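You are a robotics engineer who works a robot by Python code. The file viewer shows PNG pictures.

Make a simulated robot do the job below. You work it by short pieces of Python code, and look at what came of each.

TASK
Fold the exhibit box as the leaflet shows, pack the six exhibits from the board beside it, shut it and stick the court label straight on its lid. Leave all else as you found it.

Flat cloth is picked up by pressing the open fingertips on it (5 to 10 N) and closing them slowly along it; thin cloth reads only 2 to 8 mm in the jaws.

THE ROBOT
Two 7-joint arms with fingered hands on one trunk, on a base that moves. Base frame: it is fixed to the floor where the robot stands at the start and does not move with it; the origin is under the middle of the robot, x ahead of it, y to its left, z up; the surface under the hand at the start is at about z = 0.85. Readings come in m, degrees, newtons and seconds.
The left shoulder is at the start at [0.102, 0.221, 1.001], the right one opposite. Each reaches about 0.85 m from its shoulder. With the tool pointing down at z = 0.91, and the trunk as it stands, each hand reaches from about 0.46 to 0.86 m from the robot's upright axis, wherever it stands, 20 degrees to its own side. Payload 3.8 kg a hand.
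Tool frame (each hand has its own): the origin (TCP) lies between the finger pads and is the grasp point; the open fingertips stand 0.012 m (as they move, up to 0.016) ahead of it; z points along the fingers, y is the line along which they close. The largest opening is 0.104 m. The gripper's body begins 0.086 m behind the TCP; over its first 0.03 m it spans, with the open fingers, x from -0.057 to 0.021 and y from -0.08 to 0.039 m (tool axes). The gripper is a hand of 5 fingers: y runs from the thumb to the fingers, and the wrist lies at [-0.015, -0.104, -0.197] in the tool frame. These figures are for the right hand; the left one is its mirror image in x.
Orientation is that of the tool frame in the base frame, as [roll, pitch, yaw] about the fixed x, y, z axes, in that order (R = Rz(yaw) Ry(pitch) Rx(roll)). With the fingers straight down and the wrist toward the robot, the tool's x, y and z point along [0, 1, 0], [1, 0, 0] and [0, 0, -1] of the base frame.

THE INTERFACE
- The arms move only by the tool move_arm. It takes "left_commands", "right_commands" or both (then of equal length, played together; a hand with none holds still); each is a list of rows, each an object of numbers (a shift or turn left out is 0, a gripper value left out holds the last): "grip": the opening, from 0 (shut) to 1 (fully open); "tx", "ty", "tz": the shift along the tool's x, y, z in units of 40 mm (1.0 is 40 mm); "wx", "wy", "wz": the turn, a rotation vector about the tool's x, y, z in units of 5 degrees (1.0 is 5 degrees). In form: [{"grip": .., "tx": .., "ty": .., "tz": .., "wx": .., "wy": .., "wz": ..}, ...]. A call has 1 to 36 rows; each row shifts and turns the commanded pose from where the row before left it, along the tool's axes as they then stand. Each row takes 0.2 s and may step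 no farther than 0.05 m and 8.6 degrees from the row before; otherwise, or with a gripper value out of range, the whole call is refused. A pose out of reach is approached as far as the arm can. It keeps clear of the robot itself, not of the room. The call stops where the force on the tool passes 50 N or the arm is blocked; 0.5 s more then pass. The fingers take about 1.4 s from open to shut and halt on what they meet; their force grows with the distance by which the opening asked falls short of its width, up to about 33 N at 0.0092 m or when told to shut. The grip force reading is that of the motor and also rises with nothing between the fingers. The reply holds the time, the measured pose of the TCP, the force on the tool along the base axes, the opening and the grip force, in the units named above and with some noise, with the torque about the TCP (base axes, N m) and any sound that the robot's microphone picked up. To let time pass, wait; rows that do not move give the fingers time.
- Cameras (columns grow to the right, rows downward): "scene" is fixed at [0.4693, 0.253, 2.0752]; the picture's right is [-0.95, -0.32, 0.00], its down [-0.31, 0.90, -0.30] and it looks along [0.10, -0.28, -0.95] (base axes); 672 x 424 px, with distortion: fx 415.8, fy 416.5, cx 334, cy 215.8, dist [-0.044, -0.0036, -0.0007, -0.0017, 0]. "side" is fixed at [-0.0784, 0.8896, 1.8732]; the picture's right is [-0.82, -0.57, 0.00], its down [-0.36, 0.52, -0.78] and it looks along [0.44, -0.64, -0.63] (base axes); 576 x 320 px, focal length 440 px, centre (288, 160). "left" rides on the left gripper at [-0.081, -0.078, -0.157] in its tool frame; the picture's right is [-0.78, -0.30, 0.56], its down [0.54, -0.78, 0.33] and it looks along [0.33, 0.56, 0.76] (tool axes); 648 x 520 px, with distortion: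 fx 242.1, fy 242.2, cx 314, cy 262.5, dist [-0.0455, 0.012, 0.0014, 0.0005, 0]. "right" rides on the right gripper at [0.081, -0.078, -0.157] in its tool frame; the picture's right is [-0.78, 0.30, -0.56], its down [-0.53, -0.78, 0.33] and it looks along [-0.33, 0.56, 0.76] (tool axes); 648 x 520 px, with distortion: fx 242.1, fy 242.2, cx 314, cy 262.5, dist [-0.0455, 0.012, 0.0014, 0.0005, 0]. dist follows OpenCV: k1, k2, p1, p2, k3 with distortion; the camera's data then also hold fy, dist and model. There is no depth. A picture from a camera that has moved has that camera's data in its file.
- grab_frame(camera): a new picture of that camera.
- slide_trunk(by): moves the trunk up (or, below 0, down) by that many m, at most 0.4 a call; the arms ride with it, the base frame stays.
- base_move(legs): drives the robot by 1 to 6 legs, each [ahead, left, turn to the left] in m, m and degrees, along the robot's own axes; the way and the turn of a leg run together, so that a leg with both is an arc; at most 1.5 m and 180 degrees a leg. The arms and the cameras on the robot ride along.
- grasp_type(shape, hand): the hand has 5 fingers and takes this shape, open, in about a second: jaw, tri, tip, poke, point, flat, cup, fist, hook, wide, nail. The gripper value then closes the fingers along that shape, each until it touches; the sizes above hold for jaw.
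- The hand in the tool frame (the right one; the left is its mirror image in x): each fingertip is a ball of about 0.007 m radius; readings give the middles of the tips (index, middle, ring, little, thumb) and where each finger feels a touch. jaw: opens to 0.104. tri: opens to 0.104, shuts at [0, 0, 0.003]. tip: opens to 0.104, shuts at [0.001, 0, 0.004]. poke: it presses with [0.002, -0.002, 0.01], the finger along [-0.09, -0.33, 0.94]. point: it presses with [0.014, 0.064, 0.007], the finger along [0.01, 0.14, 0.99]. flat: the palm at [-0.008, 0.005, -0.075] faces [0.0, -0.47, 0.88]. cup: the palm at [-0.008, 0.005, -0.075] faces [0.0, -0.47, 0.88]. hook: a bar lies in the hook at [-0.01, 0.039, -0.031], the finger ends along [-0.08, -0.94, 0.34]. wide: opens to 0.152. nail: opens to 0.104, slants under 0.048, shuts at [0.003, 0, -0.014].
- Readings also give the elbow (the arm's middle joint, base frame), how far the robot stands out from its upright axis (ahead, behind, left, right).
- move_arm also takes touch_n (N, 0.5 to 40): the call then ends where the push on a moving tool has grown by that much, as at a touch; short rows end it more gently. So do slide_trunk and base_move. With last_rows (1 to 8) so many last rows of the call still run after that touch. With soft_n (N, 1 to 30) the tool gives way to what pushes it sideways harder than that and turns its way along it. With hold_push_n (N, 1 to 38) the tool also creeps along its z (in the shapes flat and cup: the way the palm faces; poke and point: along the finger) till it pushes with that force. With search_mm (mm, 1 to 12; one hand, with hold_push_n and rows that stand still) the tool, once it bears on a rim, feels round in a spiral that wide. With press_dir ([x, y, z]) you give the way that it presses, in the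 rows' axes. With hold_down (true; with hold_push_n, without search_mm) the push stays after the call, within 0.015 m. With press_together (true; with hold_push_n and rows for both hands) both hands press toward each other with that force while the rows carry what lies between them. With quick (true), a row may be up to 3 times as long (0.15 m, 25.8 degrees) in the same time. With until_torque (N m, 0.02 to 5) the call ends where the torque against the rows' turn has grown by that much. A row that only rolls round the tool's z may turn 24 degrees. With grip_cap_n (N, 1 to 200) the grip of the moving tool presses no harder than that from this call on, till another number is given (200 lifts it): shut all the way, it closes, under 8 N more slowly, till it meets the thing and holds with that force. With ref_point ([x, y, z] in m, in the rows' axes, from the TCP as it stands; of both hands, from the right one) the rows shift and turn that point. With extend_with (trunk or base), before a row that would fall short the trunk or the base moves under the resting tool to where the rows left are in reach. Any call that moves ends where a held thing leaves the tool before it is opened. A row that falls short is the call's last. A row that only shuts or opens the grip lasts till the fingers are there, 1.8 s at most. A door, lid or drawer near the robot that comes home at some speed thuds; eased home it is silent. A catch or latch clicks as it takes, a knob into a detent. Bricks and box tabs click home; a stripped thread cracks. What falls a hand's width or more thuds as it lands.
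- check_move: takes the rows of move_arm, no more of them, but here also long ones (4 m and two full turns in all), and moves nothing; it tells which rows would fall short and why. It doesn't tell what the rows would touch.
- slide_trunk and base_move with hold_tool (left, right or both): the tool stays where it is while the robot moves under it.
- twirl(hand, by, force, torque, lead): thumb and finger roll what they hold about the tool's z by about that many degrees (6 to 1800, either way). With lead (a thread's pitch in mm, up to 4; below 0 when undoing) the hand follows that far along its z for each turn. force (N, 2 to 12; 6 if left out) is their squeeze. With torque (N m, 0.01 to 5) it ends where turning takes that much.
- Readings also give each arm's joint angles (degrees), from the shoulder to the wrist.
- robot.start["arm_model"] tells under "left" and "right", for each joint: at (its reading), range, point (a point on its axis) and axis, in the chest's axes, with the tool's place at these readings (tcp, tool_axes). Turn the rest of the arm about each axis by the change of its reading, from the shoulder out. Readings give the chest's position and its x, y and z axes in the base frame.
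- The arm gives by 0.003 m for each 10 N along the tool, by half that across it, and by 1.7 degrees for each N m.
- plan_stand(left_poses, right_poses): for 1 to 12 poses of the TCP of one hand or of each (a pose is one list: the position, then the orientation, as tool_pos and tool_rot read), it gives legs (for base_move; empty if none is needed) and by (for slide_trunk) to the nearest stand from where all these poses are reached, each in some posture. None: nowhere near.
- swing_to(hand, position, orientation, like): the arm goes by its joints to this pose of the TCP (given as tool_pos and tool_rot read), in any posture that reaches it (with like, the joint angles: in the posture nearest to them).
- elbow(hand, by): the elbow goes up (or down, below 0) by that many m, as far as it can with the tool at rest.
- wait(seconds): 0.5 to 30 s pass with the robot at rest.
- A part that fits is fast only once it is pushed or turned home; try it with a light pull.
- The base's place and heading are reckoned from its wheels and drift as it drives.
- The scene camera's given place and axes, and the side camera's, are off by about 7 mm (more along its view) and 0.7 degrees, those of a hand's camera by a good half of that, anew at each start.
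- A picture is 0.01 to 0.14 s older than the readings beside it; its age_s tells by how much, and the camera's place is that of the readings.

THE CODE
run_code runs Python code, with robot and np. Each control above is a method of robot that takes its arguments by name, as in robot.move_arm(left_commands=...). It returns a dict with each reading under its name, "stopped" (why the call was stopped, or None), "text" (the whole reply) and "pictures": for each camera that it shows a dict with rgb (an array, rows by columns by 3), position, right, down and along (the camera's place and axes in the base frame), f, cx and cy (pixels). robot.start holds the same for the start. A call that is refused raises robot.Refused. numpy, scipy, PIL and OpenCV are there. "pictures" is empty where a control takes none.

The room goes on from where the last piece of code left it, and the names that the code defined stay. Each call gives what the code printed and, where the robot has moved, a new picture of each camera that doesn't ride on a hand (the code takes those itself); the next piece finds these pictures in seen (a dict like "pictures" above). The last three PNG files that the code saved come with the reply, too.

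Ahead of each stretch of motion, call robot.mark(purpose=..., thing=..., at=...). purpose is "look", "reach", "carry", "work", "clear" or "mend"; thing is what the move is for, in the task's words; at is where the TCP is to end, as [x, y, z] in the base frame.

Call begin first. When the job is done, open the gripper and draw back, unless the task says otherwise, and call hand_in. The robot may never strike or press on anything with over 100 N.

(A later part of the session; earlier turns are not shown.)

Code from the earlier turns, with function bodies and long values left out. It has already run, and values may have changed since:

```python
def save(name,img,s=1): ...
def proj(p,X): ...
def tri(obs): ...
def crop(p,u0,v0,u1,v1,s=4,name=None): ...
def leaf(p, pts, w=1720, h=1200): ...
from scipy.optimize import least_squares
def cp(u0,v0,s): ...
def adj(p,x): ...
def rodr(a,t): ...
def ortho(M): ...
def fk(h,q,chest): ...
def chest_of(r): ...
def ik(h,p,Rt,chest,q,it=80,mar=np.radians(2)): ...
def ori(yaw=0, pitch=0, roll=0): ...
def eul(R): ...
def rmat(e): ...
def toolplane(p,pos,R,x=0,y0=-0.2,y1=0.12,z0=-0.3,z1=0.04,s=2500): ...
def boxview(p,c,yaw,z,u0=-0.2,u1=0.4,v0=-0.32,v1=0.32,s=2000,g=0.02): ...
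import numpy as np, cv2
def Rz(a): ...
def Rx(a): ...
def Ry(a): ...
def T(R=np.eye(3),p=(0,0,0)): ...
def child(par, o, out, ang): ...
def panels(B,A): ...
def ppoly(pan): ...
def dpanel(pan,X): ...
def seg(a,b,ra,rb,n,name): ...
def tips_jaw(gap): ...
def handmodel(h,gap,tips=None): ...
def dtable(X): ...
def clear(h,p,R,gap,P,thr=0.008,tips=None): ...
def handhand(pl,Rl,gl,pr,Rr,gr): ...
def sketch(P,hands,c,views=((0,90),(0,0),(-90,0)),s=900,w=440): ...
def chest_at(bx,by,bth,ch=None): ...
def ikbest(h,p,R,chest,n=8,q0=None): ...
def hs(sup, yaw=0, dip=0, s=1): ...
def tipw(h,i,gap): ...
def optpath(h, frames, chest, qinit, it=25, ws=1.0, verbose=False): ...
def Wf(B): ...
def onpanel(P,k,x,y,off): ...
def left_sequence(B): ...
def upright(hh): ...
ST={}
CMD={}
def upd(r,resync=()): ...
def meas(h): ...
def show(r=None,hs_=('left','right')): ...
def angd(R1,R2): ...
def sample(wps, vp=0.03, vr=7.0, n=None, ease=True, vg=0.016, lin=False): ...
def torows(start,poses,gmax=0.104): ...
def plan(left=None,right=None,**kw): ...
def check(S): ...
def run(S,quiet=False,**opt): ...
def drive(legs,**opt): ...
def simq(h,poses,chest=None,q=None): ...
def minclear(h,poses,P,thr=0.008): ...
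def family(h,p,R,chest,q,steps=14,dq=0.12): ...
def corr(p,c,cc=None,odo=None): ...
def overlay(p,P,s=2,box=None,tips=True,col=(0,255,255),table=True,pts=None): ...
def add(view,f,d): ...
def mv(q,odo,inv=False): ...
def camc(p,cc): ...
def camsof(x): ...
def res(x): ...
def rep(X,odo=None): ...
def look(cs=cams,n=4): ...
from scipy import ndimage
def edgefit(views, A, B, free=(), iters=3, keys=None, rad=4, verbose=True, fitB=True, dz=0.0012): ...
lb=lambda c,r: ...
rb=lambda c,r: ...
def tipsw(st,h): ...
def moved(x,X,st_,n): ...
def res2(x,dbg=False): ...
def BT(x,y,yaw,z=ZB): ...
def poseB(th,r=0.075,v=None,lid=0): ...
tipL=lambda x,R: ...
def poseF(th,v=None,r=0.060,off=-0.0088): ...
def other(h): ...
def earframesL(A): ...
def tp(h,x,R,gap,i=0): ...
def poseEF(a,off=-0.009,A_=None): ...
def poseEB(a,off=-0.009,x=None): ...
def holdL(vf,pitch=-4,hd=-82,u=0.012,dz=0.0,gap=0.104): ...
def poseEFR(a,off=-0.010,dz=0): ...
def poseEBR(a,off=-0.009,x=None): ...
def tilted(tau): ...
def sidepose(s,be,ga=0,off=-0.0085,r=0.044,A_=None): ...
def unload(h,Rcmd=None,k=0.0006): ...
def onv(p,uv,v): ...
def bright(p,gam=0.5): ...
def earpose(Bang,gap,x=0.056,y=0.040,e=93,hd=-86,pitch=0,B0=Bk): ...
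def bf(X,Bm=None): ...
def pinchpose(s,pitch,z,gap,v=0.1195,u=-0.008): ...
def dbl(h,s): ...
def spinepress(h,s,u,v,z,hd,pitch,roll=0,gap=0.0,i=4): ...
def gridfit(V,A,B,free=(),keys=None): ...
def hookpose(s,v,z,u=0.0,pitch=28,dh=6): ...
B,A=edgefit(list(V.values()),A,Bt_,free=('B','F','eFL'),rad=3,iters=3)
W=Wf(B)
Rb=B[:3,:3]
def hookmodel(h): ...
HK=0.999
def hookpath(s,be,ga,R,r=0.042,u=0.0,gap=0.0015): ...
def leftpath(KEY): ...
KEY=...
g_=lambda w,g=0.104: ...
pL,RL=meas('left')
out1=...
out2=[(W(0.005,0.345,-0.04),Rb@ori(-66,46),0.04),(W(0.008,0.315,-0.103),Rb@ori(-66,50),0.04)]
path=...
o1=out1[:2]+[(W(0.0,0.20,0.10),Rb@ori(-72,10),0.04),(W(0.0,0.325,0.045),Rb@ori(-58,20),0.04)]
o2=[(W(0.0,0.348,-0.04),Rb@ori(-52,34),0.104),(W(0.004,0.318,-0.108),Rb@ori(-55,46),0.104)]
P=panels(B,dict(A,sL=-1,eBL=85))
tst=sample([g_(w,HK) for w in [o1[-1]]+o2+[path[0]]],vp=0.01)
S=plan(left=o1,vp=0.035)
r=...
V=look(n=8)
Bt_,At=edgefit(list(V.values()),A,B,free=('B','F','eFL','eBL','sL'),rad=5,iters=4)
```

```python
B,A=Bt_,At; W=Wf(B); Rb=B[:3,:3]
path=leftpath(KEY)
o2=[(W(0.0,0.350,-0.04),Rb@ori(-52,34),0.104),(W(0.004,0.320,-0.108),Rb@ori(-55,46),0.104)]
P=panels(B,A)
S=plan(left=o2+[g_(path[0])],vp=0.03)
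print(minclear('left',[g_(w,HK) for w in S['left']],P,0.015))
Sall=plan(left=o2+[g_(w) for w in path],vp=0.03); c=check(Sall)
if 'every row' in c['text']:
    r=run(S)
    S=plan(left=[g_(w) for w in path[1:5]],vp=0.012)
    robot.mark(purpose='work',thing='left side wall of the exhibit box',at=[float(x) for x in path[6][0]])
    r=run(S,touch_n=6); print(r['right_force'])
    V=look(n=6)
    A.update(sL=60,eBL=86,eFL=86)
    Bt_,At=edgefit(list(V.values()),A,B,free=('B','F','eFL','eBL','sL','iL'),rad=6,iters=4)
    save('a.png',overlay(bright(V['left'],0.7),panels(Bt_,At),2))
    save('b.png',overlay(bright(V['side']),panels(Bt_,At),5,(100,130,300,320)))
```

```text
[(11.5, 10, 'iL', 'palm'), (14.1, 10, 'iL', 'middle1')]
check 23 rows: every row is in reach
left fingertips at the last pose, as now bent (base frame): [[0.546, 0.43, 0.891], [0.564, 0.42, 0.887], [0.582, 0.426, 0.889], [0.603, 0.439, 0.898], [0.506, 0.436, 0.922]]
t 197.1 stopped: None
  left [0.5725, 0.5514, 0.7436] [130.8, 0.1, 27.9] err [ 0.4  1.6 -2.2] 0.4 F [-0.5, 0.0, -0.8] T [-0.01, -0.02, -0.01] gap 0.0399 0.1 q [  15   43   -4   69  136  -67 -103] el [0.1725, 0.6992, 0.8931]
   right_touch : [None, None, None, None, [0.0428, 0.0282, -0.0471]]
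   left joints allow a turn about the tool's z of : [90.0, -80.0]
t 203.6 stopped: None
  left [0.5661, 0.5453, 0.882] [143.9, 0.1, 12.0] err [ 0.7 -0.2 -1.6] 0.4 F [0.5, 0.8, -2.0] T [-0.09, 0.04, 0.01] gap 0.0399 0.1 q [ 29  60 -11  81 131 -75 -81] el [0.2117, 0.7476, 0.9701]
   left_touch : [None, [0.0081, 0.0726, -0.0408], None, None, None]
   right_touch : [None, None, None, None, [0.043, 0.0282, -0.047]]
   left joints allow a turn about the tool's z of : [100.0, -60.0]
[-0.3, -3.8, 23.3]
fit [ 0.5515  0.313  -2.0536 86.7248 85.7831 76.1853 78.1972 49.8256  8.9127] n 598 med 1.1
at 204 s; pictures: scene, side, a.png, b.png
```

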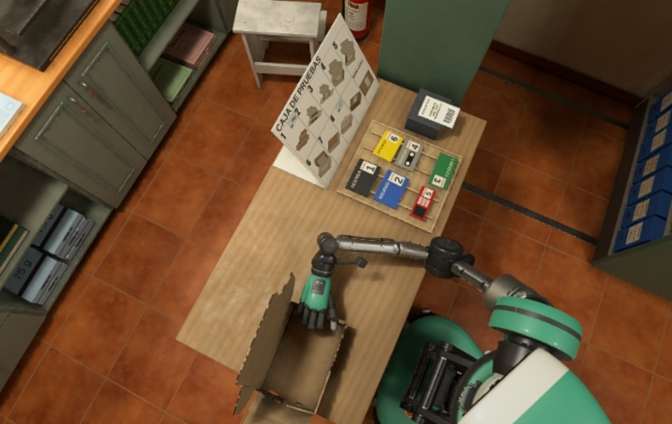

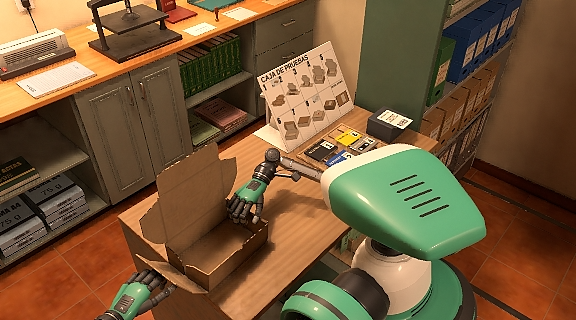

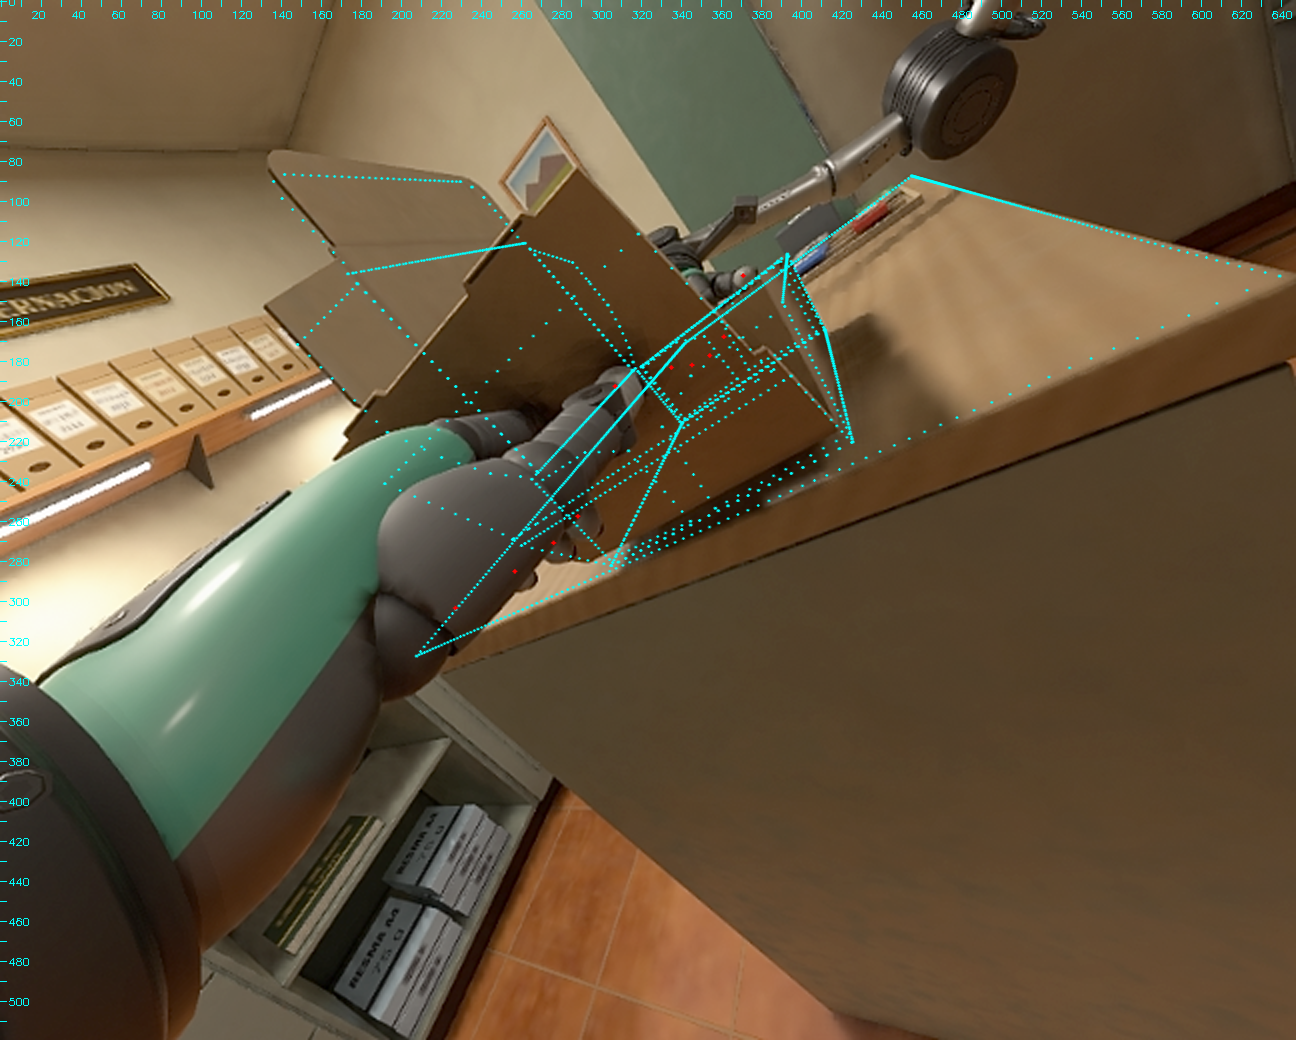

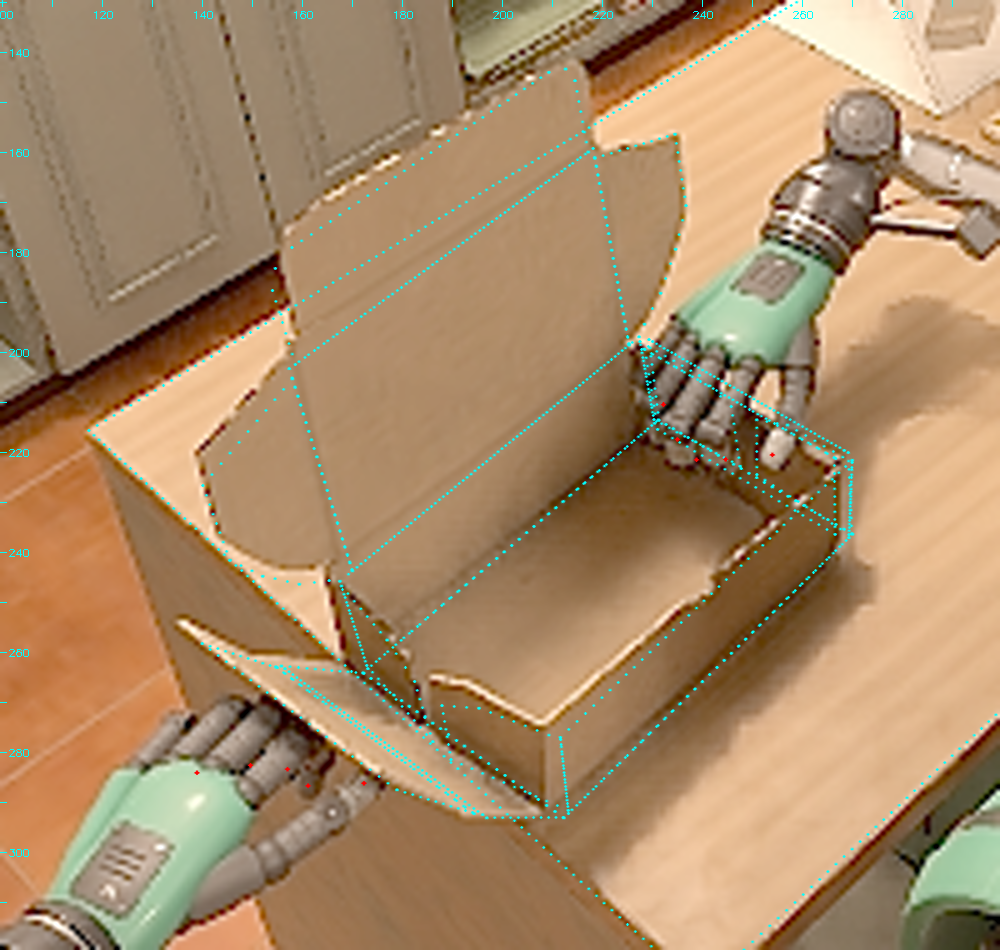

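```python
def BTt(x,y,yaw,tl=0,tu=0):
    M=BT(x,y,yaw,0.8517)
    return M@T(p=(0,-0.125,0))@T(Rx(tl))@T(p=(0,0.125,0))@T(p=(0.08*np.sign(tu),0,0))@T(Ry(tu))@T(p=(-0.08*np.sign(tu),0,0))
def edgefit2(views,A,x0,free=(),iters=4,keys=None,rad=5,verbose=True,fixB=False,prior=0.02,skip=('B','lid','pL','pR')):
    A=dict(A); x=np.r_[x0,[A.get(k,0.) for k in free]]; nb=len(x0)
    def model(x):
        AA=dict(A); AA.update(zip(free,x[nb:])); P=panels(BTt(*x[:nb]),AA); pts=[];tg=[]
        for k,v in P.items():
            if (keys and k not in keys) or k=='base' or k in skip: continue
            q=ppoly(v); q2=np.array(v[1]); n=len(q)
            for i in range(n):
                j=(i+1)%n
                if (abs(q2[i,0])<1e-9 and abs(q2[j,0])<1e-9): continue
                if k=='F' and abs(q2[i,1]-q2[j,1])<1e-9: continue
                if k in('sL','sR') and abs(q2[i,0]-q2[j,0])<1e-9 and AA.get('i'+k[1],0)<100: continue
                if k[0] in 'ie' and AA.get('i'+k[-1],0)>150: continue
                m=max(1,int(np.linalg.norm(q2[j]-q2[i])/0.008))
                for t in (np.arange(m)+.5)/m: pts.append(q[i]+(q[j]-q[i])*t); tg.append((q[j]-q[i])/np.linalg.norm(q[j]-q[i]))
        return np.array(pts),np.array(tg),AA,P
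    def visible(p,X,P):
        ok=np.ones(len(X),bool); c=np.array(p['position'])
        for k,(M,q) in P.items():
            Y=(X-M[:3,3])@M[:3,:3]; C=(c-M[:3,3])@M[:3,:3]; t=Y[:,2]/(Y[:,2]-C[2]+1e-12)
            Z=Y+(C-Y)*t[:,None]; q=np.array(q); e=np.roll(q,-1,0)-q; w=Z[:,None,:2]-q
            cr=(e[:,0]*w[...,1]-e[:,1]*w[...,0])/np.linalg.norm(e,axis=1); ins=(cr>0.002).all(1)|(cr<-0.002).all(1)
            ok&=~(ins&(t>0)&(t<1)&(abs(Y[:,2])>0.002))
        return ok
    for it in range(iters):
        X,Tg,_,P=model(x); obs=[]
        for p in views:
            g=cv2.GaussianBlur(p['rgb'].astype(np.float32),(0,0),0.6).mean(2); H,W_=g.shape
            uv=proj(p,X); t2=proj(p,X+Tg*0.002)-uv; t2/=np.linalg.norm(t2,axis=1,keepdims=True)+1e-9; nn=np.c_[-t2[:,1],t2[:,0]]
            ok=(uv[:,0]>8)&(uv[:,0]<W_-8)&(uv[:,1]>8)&(uv[:,1]<H-8)&visible(p,X,P)&((X-p['position'])@np.array(p['along'])>0.03)
            rr=max(2,rad-it*(rad-2)/max(1,iters-1)); o=np.arange(-rr,rr+.01,0.25); q=uv[:,None]+o[None,:,None]*nn[:,None]
            q=np.nan_to_num(np.clip(q,-10,2000))
            sm=lambda d:ndimage.map_coordinates(g,[(q+d*nn[:,None])[...,1],(q+d*nn[:,None])[...,0]],order=1,mode='nearest')
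            c,a,b=sm(0),sm(-1.5),sm(1.5); sc_=np.maximum(np.abs(sm(.7)-sm(-.7)),1.6*(np.minimum(a,b)-c))
            k=sc_.argmax(1); ok&=sc_.max(1)>9
            obs.append((p,ok,q[np.arange(len(q)),k],nn))
        xp=x.copy(); wp=np.r_[20,20,0.1,[0.1]*(nb-3)]*(1e4 if fixB else 1)
        def f(y):
            X=model(y)[0]
            return np.concatenate([(((proj(p,X)-q)*nn).sum(1))[ok] for p,ok,q,nn in obs]+[(y[:nb]-xp[:nb])*wp,(y[nb:]-xp[nb:])*prior])
        s=least_squares(f,x,loss='cauchy',f_scale=0.7,x_scale=[0.001,0.001]+[0.5]*(nb-2)+[1]*len(free)); x=s.x
    if verbose: print('fit',np.round(x[:nb],4),dict(zip(free,np.round(x[nb:],1).tolist())),'n',len(s.fun),'med',np.median(np.abs(s.fun)).round(2))
    return x[:nb],model(x)[2]
A2=dict(A); A2.update(B=87,F=87,eFL=78,eBL=80)
for sL,iL in ((35,25),(28,35),(42,15)):
    A2.update(sL=sL,iL=iL)
    xb,At=edgefit2(list(V.values()),A2,[0.552,0.3255,-2.3,3.5],free=('B','F','eFL','eBL','sL','iL'),rad=8,iters=6)
    if sL==35: keep=(xb,At)
xb,At=keep
save('a.png',overlay(bright(V['left'],0.7),panels(BTt(*xb),At),3,(120,50,500,350)))
save('b.png',overlay(bright(V['side']),panels(BTt(*xb),At),5,(100,130,300,320)))
save('c.png',overlay(bright(V['right']),panels(BTt(*xb),At),4,(180,100,480,400)))
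```

```text
Traceback (most recent call last):
  File "code112", line 50, in <module>
    xb,At=edgefit2(list(V.values()),A2,[0.552,0.3255,-2.3,3.5],free=('B','F','eFL','eBL','sL','iL'),rad=8,iters=6)
          ~~~~~~~~^^^^^^^^^^^^^^^^^^^^^^^^^^^^^^^^^^^^^^^^^^^^^^^^^^^^^^^^^^^^^^^^^^^^^^^^^^^^^^^^^^^^^^^^^^^^^^^^
  File "code112", line 44, in edgefit2
    s=least_squares(f,x,loss='cauchy',f_scale=0.7,x_scale=[0.001,0.001]+[0.5]*(nb-2)+[1]*len(free)); x=s.x
  File "code112", line 43, in f
    return np.concatenate([(((proj(p,X)-q)*nn).sum(1))[ok] for p,ok,q,nn in obs]+[(y[:nb]-xp[:nb])*wp,(y[nb:]-xp[nb:])*prior])
                              ~~~~~~~~~^~
ValueError: operands could not be broadcast together with shapes (184,2) (247,2)
at 204 s; pictures: none, as the robot has not moved
```

```python
def edgefit2(views,A,x0,free=(),iters=4,keys=None,rad=5,verbose=True,fixB=False,prior=0.02,skip=('B','lid','pL','pR')):
    A=dict(A); x=np.r_[x0,[A.get(k,0.) for k in free]]; nb=len(x0)
    def model(x):
        AA=dict(A); AA.update(zip(free,x[nb:])); P=panels(BTt(*x[:nb]),AA); pts=[];tg=[]
        for k,v in P.items():
            if (keys and k not in keys) or k=='base' or k in skip: continue
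            q=ppoly(v); q2=np.array(v[1]); n=len(q)
            for i in range(n):
                j=(i+1)%n
                if (abs(q2[i,0])<1e-9 and abs(q2[j,0])<1e-9): continue
                if k=='F' and abs(q2[i,1]-q2[j,1])<1e-9: continue
                if k in('sL','sR') and abs(q2[i,0]-q2[j,0])<1e-9 and A.get('i'+k[1],0)<100: continue
                if k[0] in 'ie' and A.get('i'+k[-1],0)>150: continue
                m=max(1,int(np.linalg.norm(q2[j]-q2[i])/0.008))
                for t in (np.arange(m)+.5)/m: pts.append(q[i]+(q[j]-q[i])*t); tg.append((q[j]-q[i])/np.linalg.norm(q[j]-q[i]))
        return np.array(pts),np.array(tg),AA,P
    def visible(p,X,P):
        ok=np.ones(len(X),bool); c=np.array(p['position'])
        for k,(M,q) in P.items():
            Y=(X-M[:3,3])@M[:3,:3]; C=(c-M[:3,3])@M[:3,:3]; t=Y[:,2]/(Y[:,2]-C[2]+1e-12)
            Z=Y+(C-Y)*t[:,None]; q=np.array(q); e=np.roll(q,-1,0)-q; w=Z[:,None,:2]-q
            cr=(e[:,0]*w[...,1]-e[:,1]*w[...,0])/np.linalg.norm(e,axis=1); ins=(cr>0.002).all(1)|(cr<-0.002).all(1)
            ok&=~(ins&(t>0)&(t<1)&(abs(Y[:,2])>0.002))
        return ok
    for it in range(iters):
        X,Tg,_,P=model(x); obs=[]
        for p in views:
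            g=cv2.GaussianBlur(p['rgb'].astype(np.float32),(0,0),0.6).mean(2); H,W_=g.shape
            uv=proj(p,X); t2=proj(p,X+Tg*0.002)-uv; t2/=np.linalg.norm(t2,axis=1,keepdims=True)+1e-9; nn=np.c_[-t2[:,1],t2[:,0]]
            ok=(uv[:,0]>8)&(uv[:,0]<W_-8)&(uv[:,1]>8)&(uv[:,1]<H-8)&visible(p,X,P)&((X-p['position'])@np.array(p['along'])>0.03)
            rr=max(2,rad-it*(rad-2)/max(1,iters-1)); o=np.arange(-rr,rr+.01,0.25); q=uv[:,None]+o[None,:,None]*nn[:,None]
            q=np.nan_to_num(np.clip(q,-10,2000))
            sm=lambda d:ndimage.map_coordinates(g,[(q+d*nn[:,None])[...,1],(q+d*nn[:,None])[...,0]],order=1,mode='nearest')
            c,a,b=sm(0),sm(-1.5),sm(1.5); sc_=np.maximum(np.abs(sm(.7)-sm(-.7)),1.6*(np.minimum(a,b)-c))
            k=sc_.argmax(1); ok&=sc_.max(1)>9
            obs.append((p,ok,q[np.arange(len(q)),k],nn))
        xp=x.copy(); wp=np.r_[20,20,0.1,[0.1]*(nb-3)]*(1e4 if fixB else 1)
        def f(y):
            X=model(y)[0]
            return np.concatenate([(((proj(p,X)-q)*nn).sum(1))[ok] for p,ok,q,nn in obs]+[(y[:nb]-xp[:nb])*wp,(y[nb:]-xp[nb:])*prior])
        s=least_squares(f,x,loss='cauchy',f_scale=0.7,x_scale=[0.001,0.001]+[0.5]*(nb-2)+[1]*len(free),max_nfev=25); x=s.x
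    if verbose: print('fit',np.round(x[:nb],4).tolist(),dict(zip(free,np.round(x[nb:],1).tolist())),'n',len(s.fun),'med',np.median(np.abs(s.fun)).round(2))
    return x[:nb],model(x)[2]
np.set_printoptions(suppress=True)
A2=dict(A); A2.update(B=87,F=87,eFL=78,eBL=80); res=[]
for sL,iL in ((35,25),(28,35),(42,15)):
    A2.update(sL=sL,iL=iL)
    res.append(edgefit2(list(V.values()),A2,[0.552,0.3255,-2.3,3.5],free=('B','F','eFL','eBL','sL','iL'),rad=8,iters=6))
xb,At=res[0]
save('a.png',overlay(bright(V['left'],0.7),panels(BTt(*xb),At),3,(120,50,500,350)))
save('b.png',overlay(bright(V['side']),panels(BTt(*xb),At),5,(100,130,300,320)))
save('c.png',overlay(bright(V['right']),panels(BTt(*xb),At),4,(180,100,480,400)))
```

```text
fit [0.551, 0.3281, -2.3513, 4.0612] {'B': 87.0, 'F': 88.5, 'eFL': 85.7, 'eBL': 85.9, 'sL': 47.7, 'iL': 209.9} n 661 med 0.75
fit [0.5513, 0.3285, -2.4889, 4.1239] {'B': 87.0, 'F': 88.5, 'eFL': 85.8, 'eBL': 85.8, 'sL': 49.5, 'iL': 7.5} n 698 med 0.76
fit [0.5513, 0.3273, -2.4006, 3.9079] {'B': 87.1, 'F': 88.1, 'eFL': 85.4, 'eBL': 85.0, 'sL': 48.5, 'iL': 9.1} n 695 med 0.72
at 204 s; pictures: a.png, b.png, c.png
```

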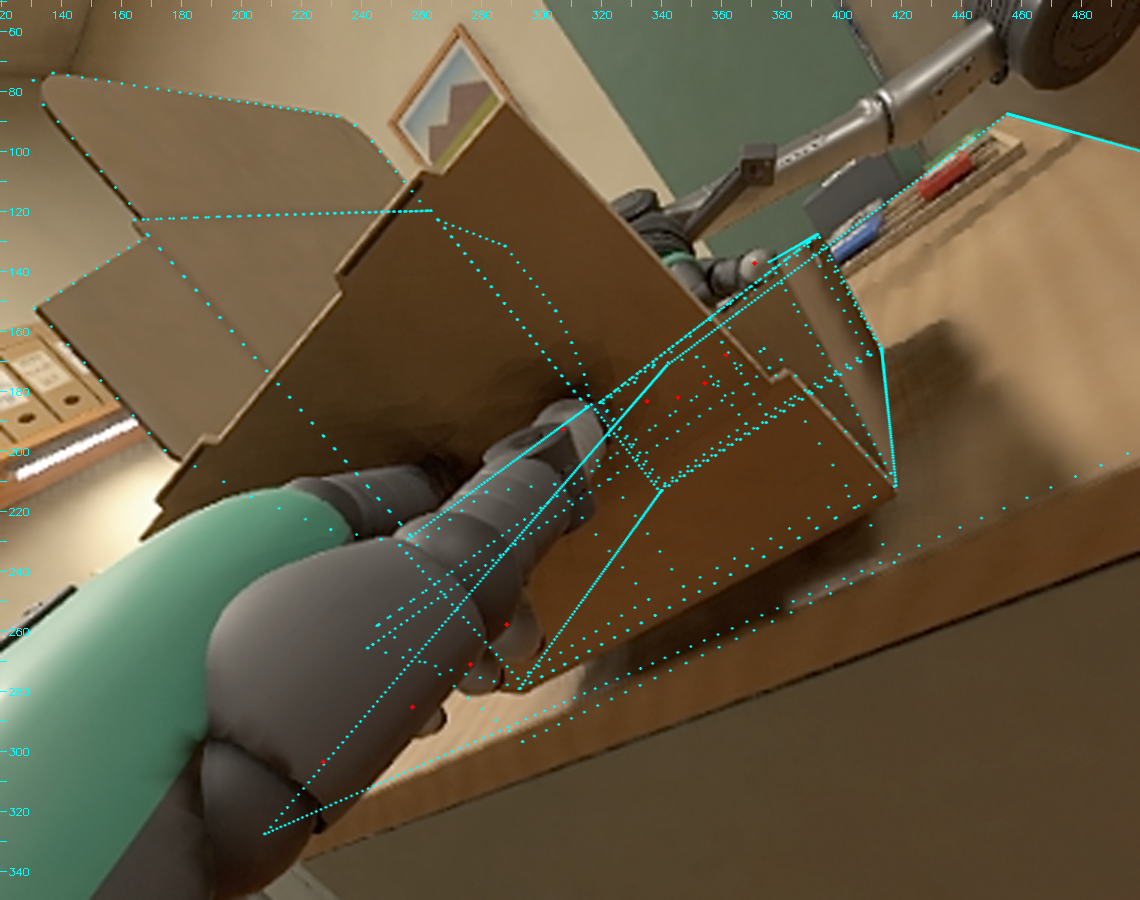

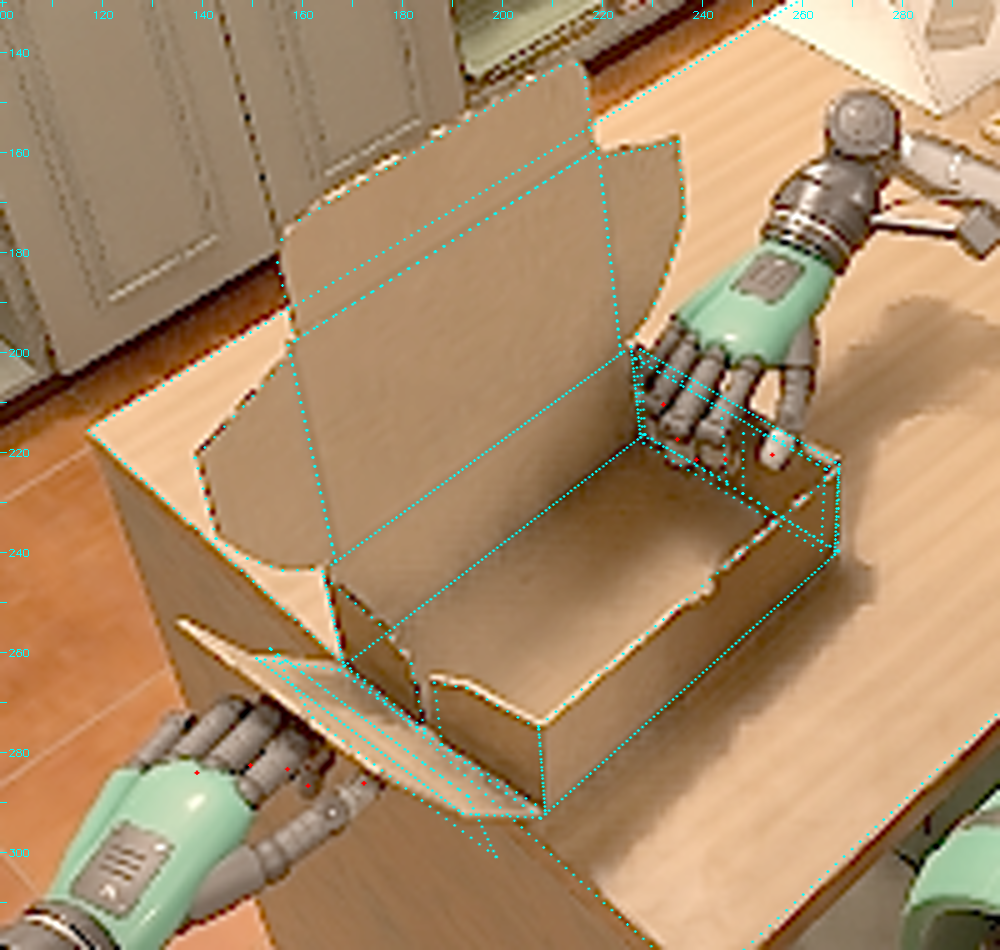

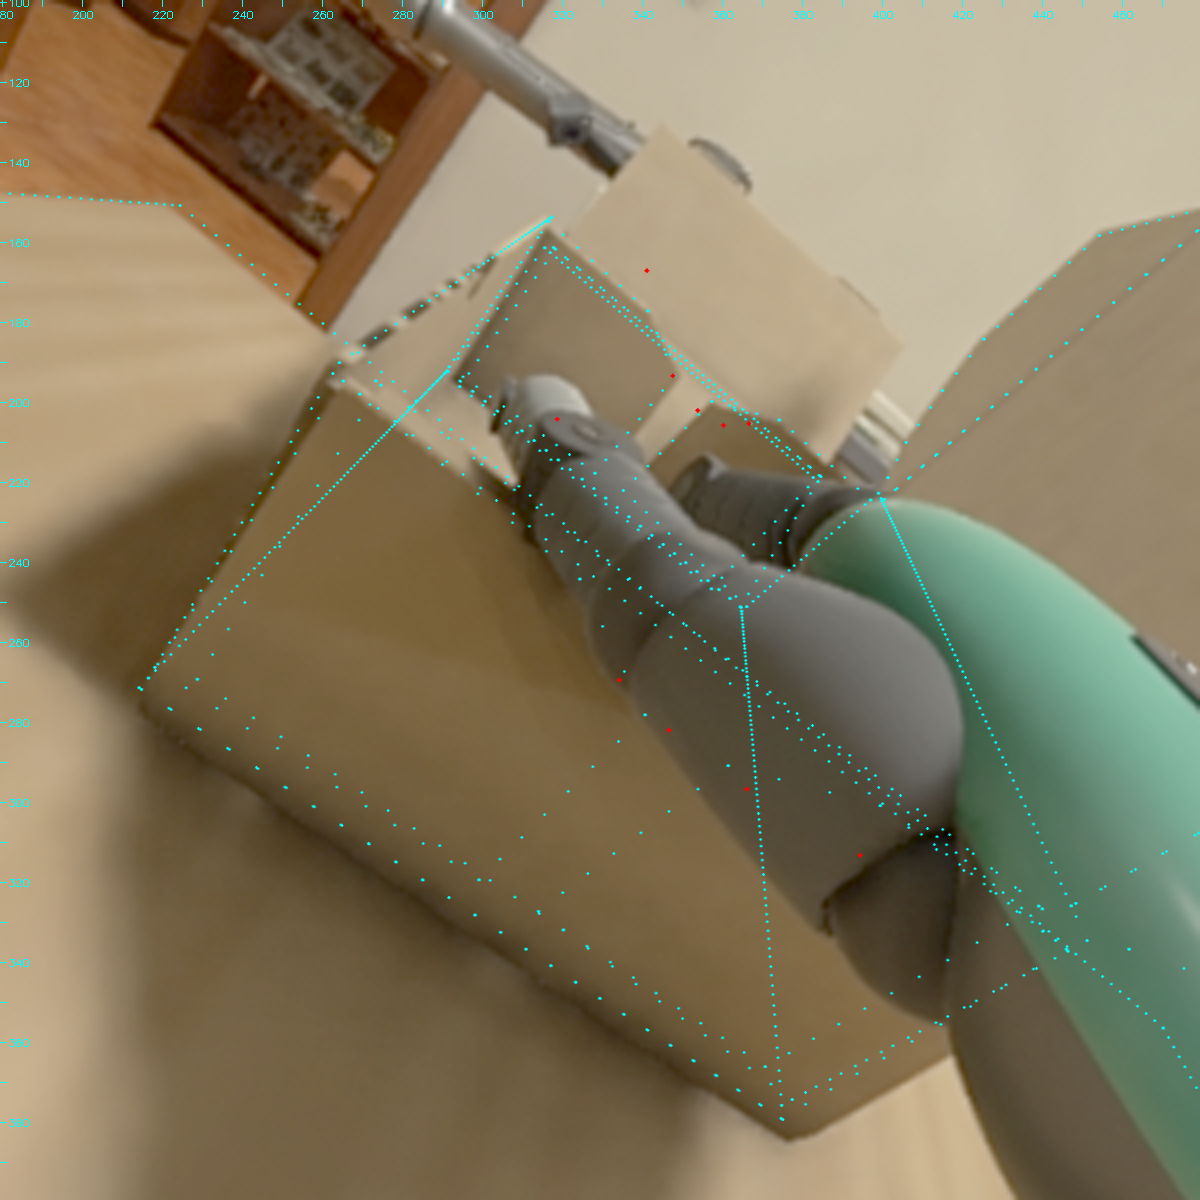

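```python
B=BT(0.5515,0.3272,-2.4,0.8517); W=Wf(B); Rb=B[:3,:3]
path=leftpath(KEY)
S=plan(left=[g_(w) for w in path[5:10]],vp=0.012)
robot.mark(purpose='work',thing='left side wall and inner flap of the exhibit box',at=[float(x) for x in path[9][0]])
r=run(S,touch_n=8); print(r['right_force'])
V=look(n=6)
A2=dict(A); A2.update(sL=90,iL=75,eBL=91,eFL=91,B=88,F=89)
xb,At=edgefit2(list(V.values()),A2,[0.5515,0.3272,-2.4,1.0],free=('B','F','sL','iL'),rad=7,iters=5)
save('a.png',overlay(bright(V['left'],0.7),panels(BTt(*xb),At),3,(150,100,530,420)))
save('b.png',overlay(bright(V['side']),panels(BTt(*xb),At),5,(100,130,300,320)))
save('c.png',overlay(bright(V['right']),panels(BTt(*xb),At),6,(270,110,450,260)))
```

```text
t 209.4 stopped: None
  left [0.5504, 0.4405, 0.9263] [159.6, -0.2, -4.0] err [-0.7  0.3  0.2] 0.6 F [1.1, 3.1, 2.5] T [-0.1, 0.03, 0.07] gap 0.0399 0.1 q [ 54  52 -29  89 114 -84 -64] el [0.2804, 0.7125, 0.9849]
   left_touch : [None, [0.0081, 0.0332, -0.003], None, None, None]
   right_touch : [None, None, None, [-0.0445, 0.0119, -0.0342], [0.0417, 0.0276, -0.0478]]
   left joints allow a turn about the tool's z of : [110.0, -220.0]
[0.5, 0.7, 22.5]
fit [0.5508, 0.3302, -2.403, 0.8629] {'B': 86.8, 'F': 89.3, 'sL': 93.9, 'iL': 70.8} n 671 med 0.74
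at 209 s; pictures: scene, side, a.png, b.png, c.png
```

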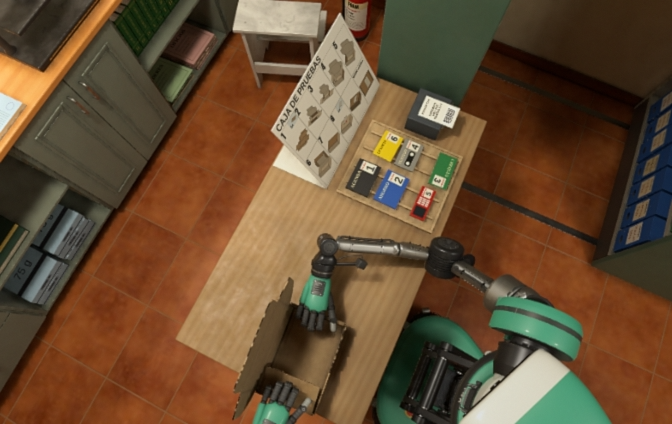

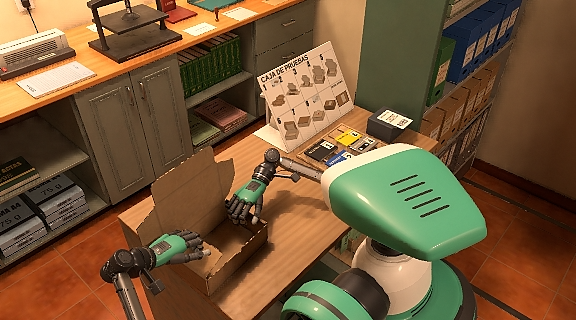

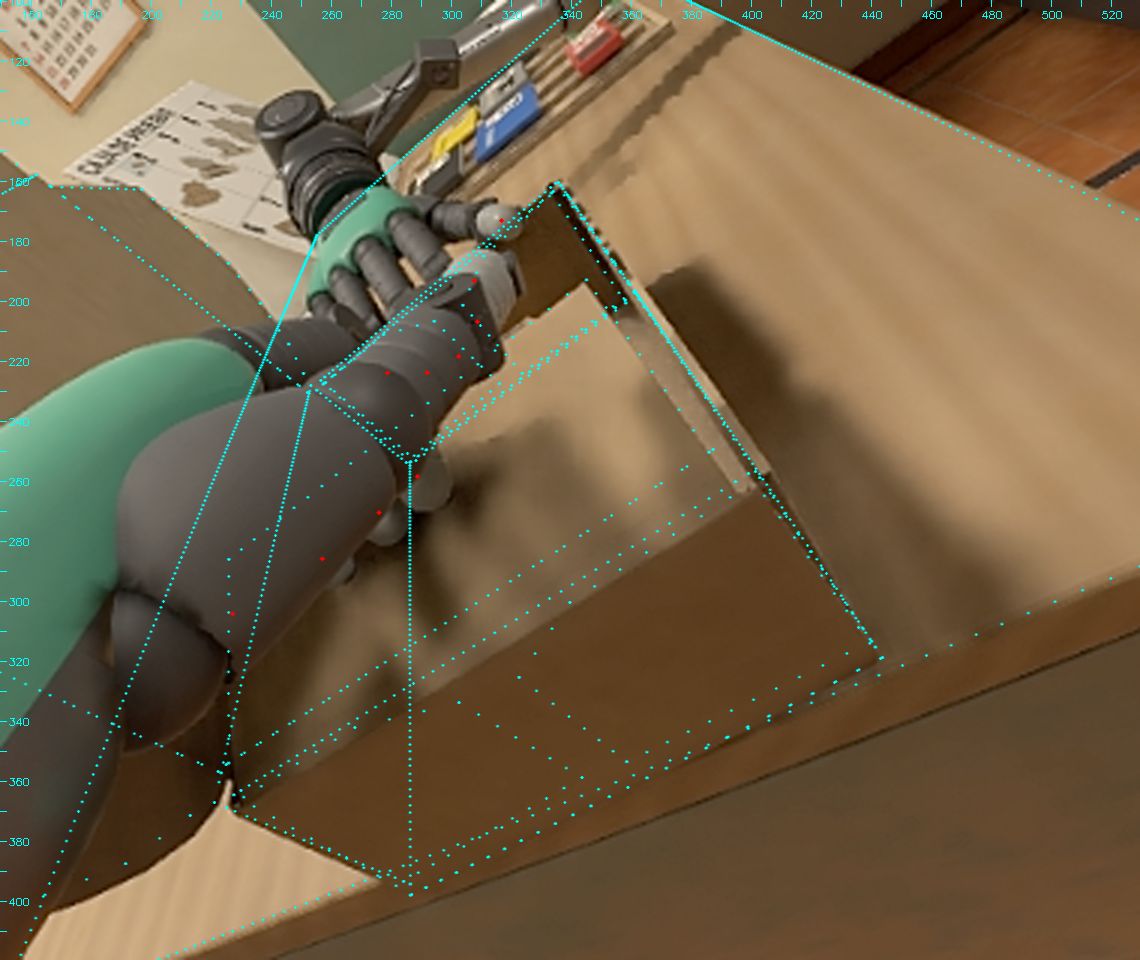

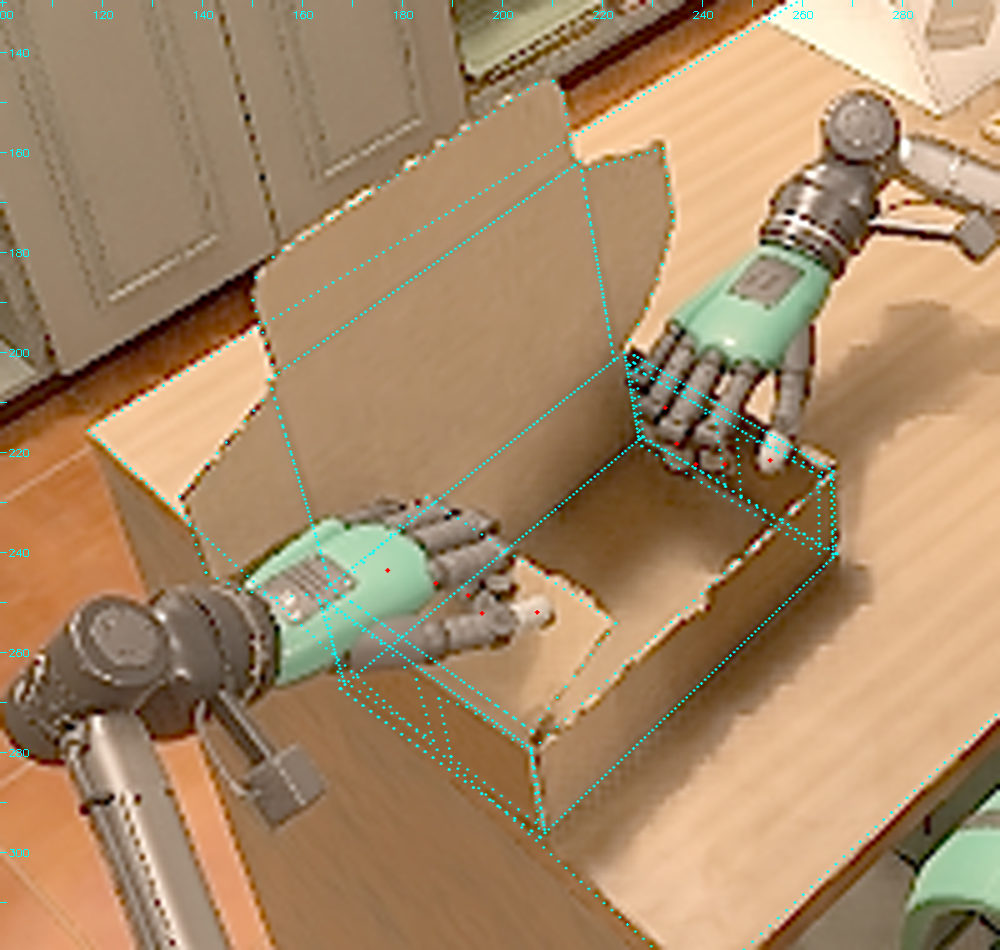

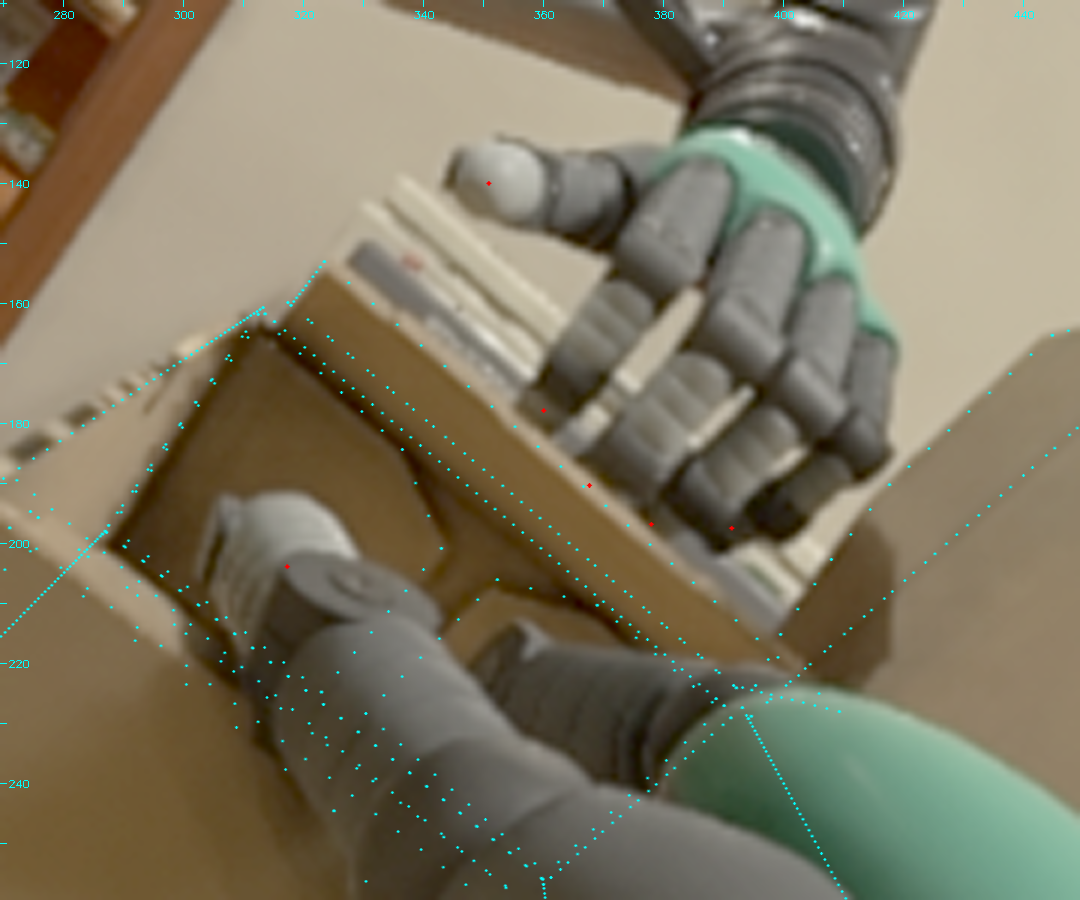

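```python
B=BT(0.551,0.3295,-2.4,0.8517); W=Wf(B); Rb=B[:3,:3]
path=leftpath(KEY)
wps=[g_(w) for w in path[10:13]]+[hookpose(1,0.121,0.027)]
S=plan(left=wps,vp=0.008)
robot.mark(purpose='work',thing='left inner flap of the exhibit box',at=[float(x) for x in wps[-1][0]])
r=run(S,touch_n=12); print(r['right_force'],dbl('left',1),bf(meas('left')[0]))
V=look(n=6)
A2=dict(A); A2.update(sL=88,iL=160,eBL=90,eFL=90,B=88,F=89)
xb,At=edgefit2(list(V.values()),A2,[0.551,0.3295,-2.4,0.2],free=('B','F','sL'),rad=4,iters=4)
save('a.png',overlay(bright(V['left'],0.7),panels(BTt(*xb),At),3,(150,100,530,420)))
save('b.png',overlay(bright(V['side']),panels(BTt(*xb),At),5,(100,130,300,320)))
save('c.png',crop(bright(V['right']),270,110,450,260,6))
```

```text
t 212.4 stopped: None
  left [0.5559, 0.4476, 0.8784] [152.3, -0.7, -8.7] err [-0.2 -2.8 -0.3] 0.8 F [-0.6, -8.8, 4.7] T [0.24, -0.23, -0.34] gap 0.0399 0.0 q [ 50  47 -28  79 118 -87 -78] el [0.2784, 0.6961, 0.9618]
   left_touch : [[-0.0089, 0.027, -0.0158], None, None, [0.0461, 0.0217, -0.0289], None]
   right_touch : [None, None, None, [-0.0468, 0.0127, -0.0352], [0.0403, 0.027, -0.0481]]
   left joints allow a turn about the tool's z of : [100.0, -230.0]
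[-0.7, 3.4, 23.1] [[102.8, 53.1], None, None, [107.4, 62.9], None] [-0.00004981  0.1182016   0.0267    ]
fit [0.5506, 0.3281, -2.2632, 0.5974] {'B': 86.9, 'F': 89.7, 'sL': 89.7} n 539 med 0.75
at 212 s; pictures: scene, side, a.png, b.png, c.png
```

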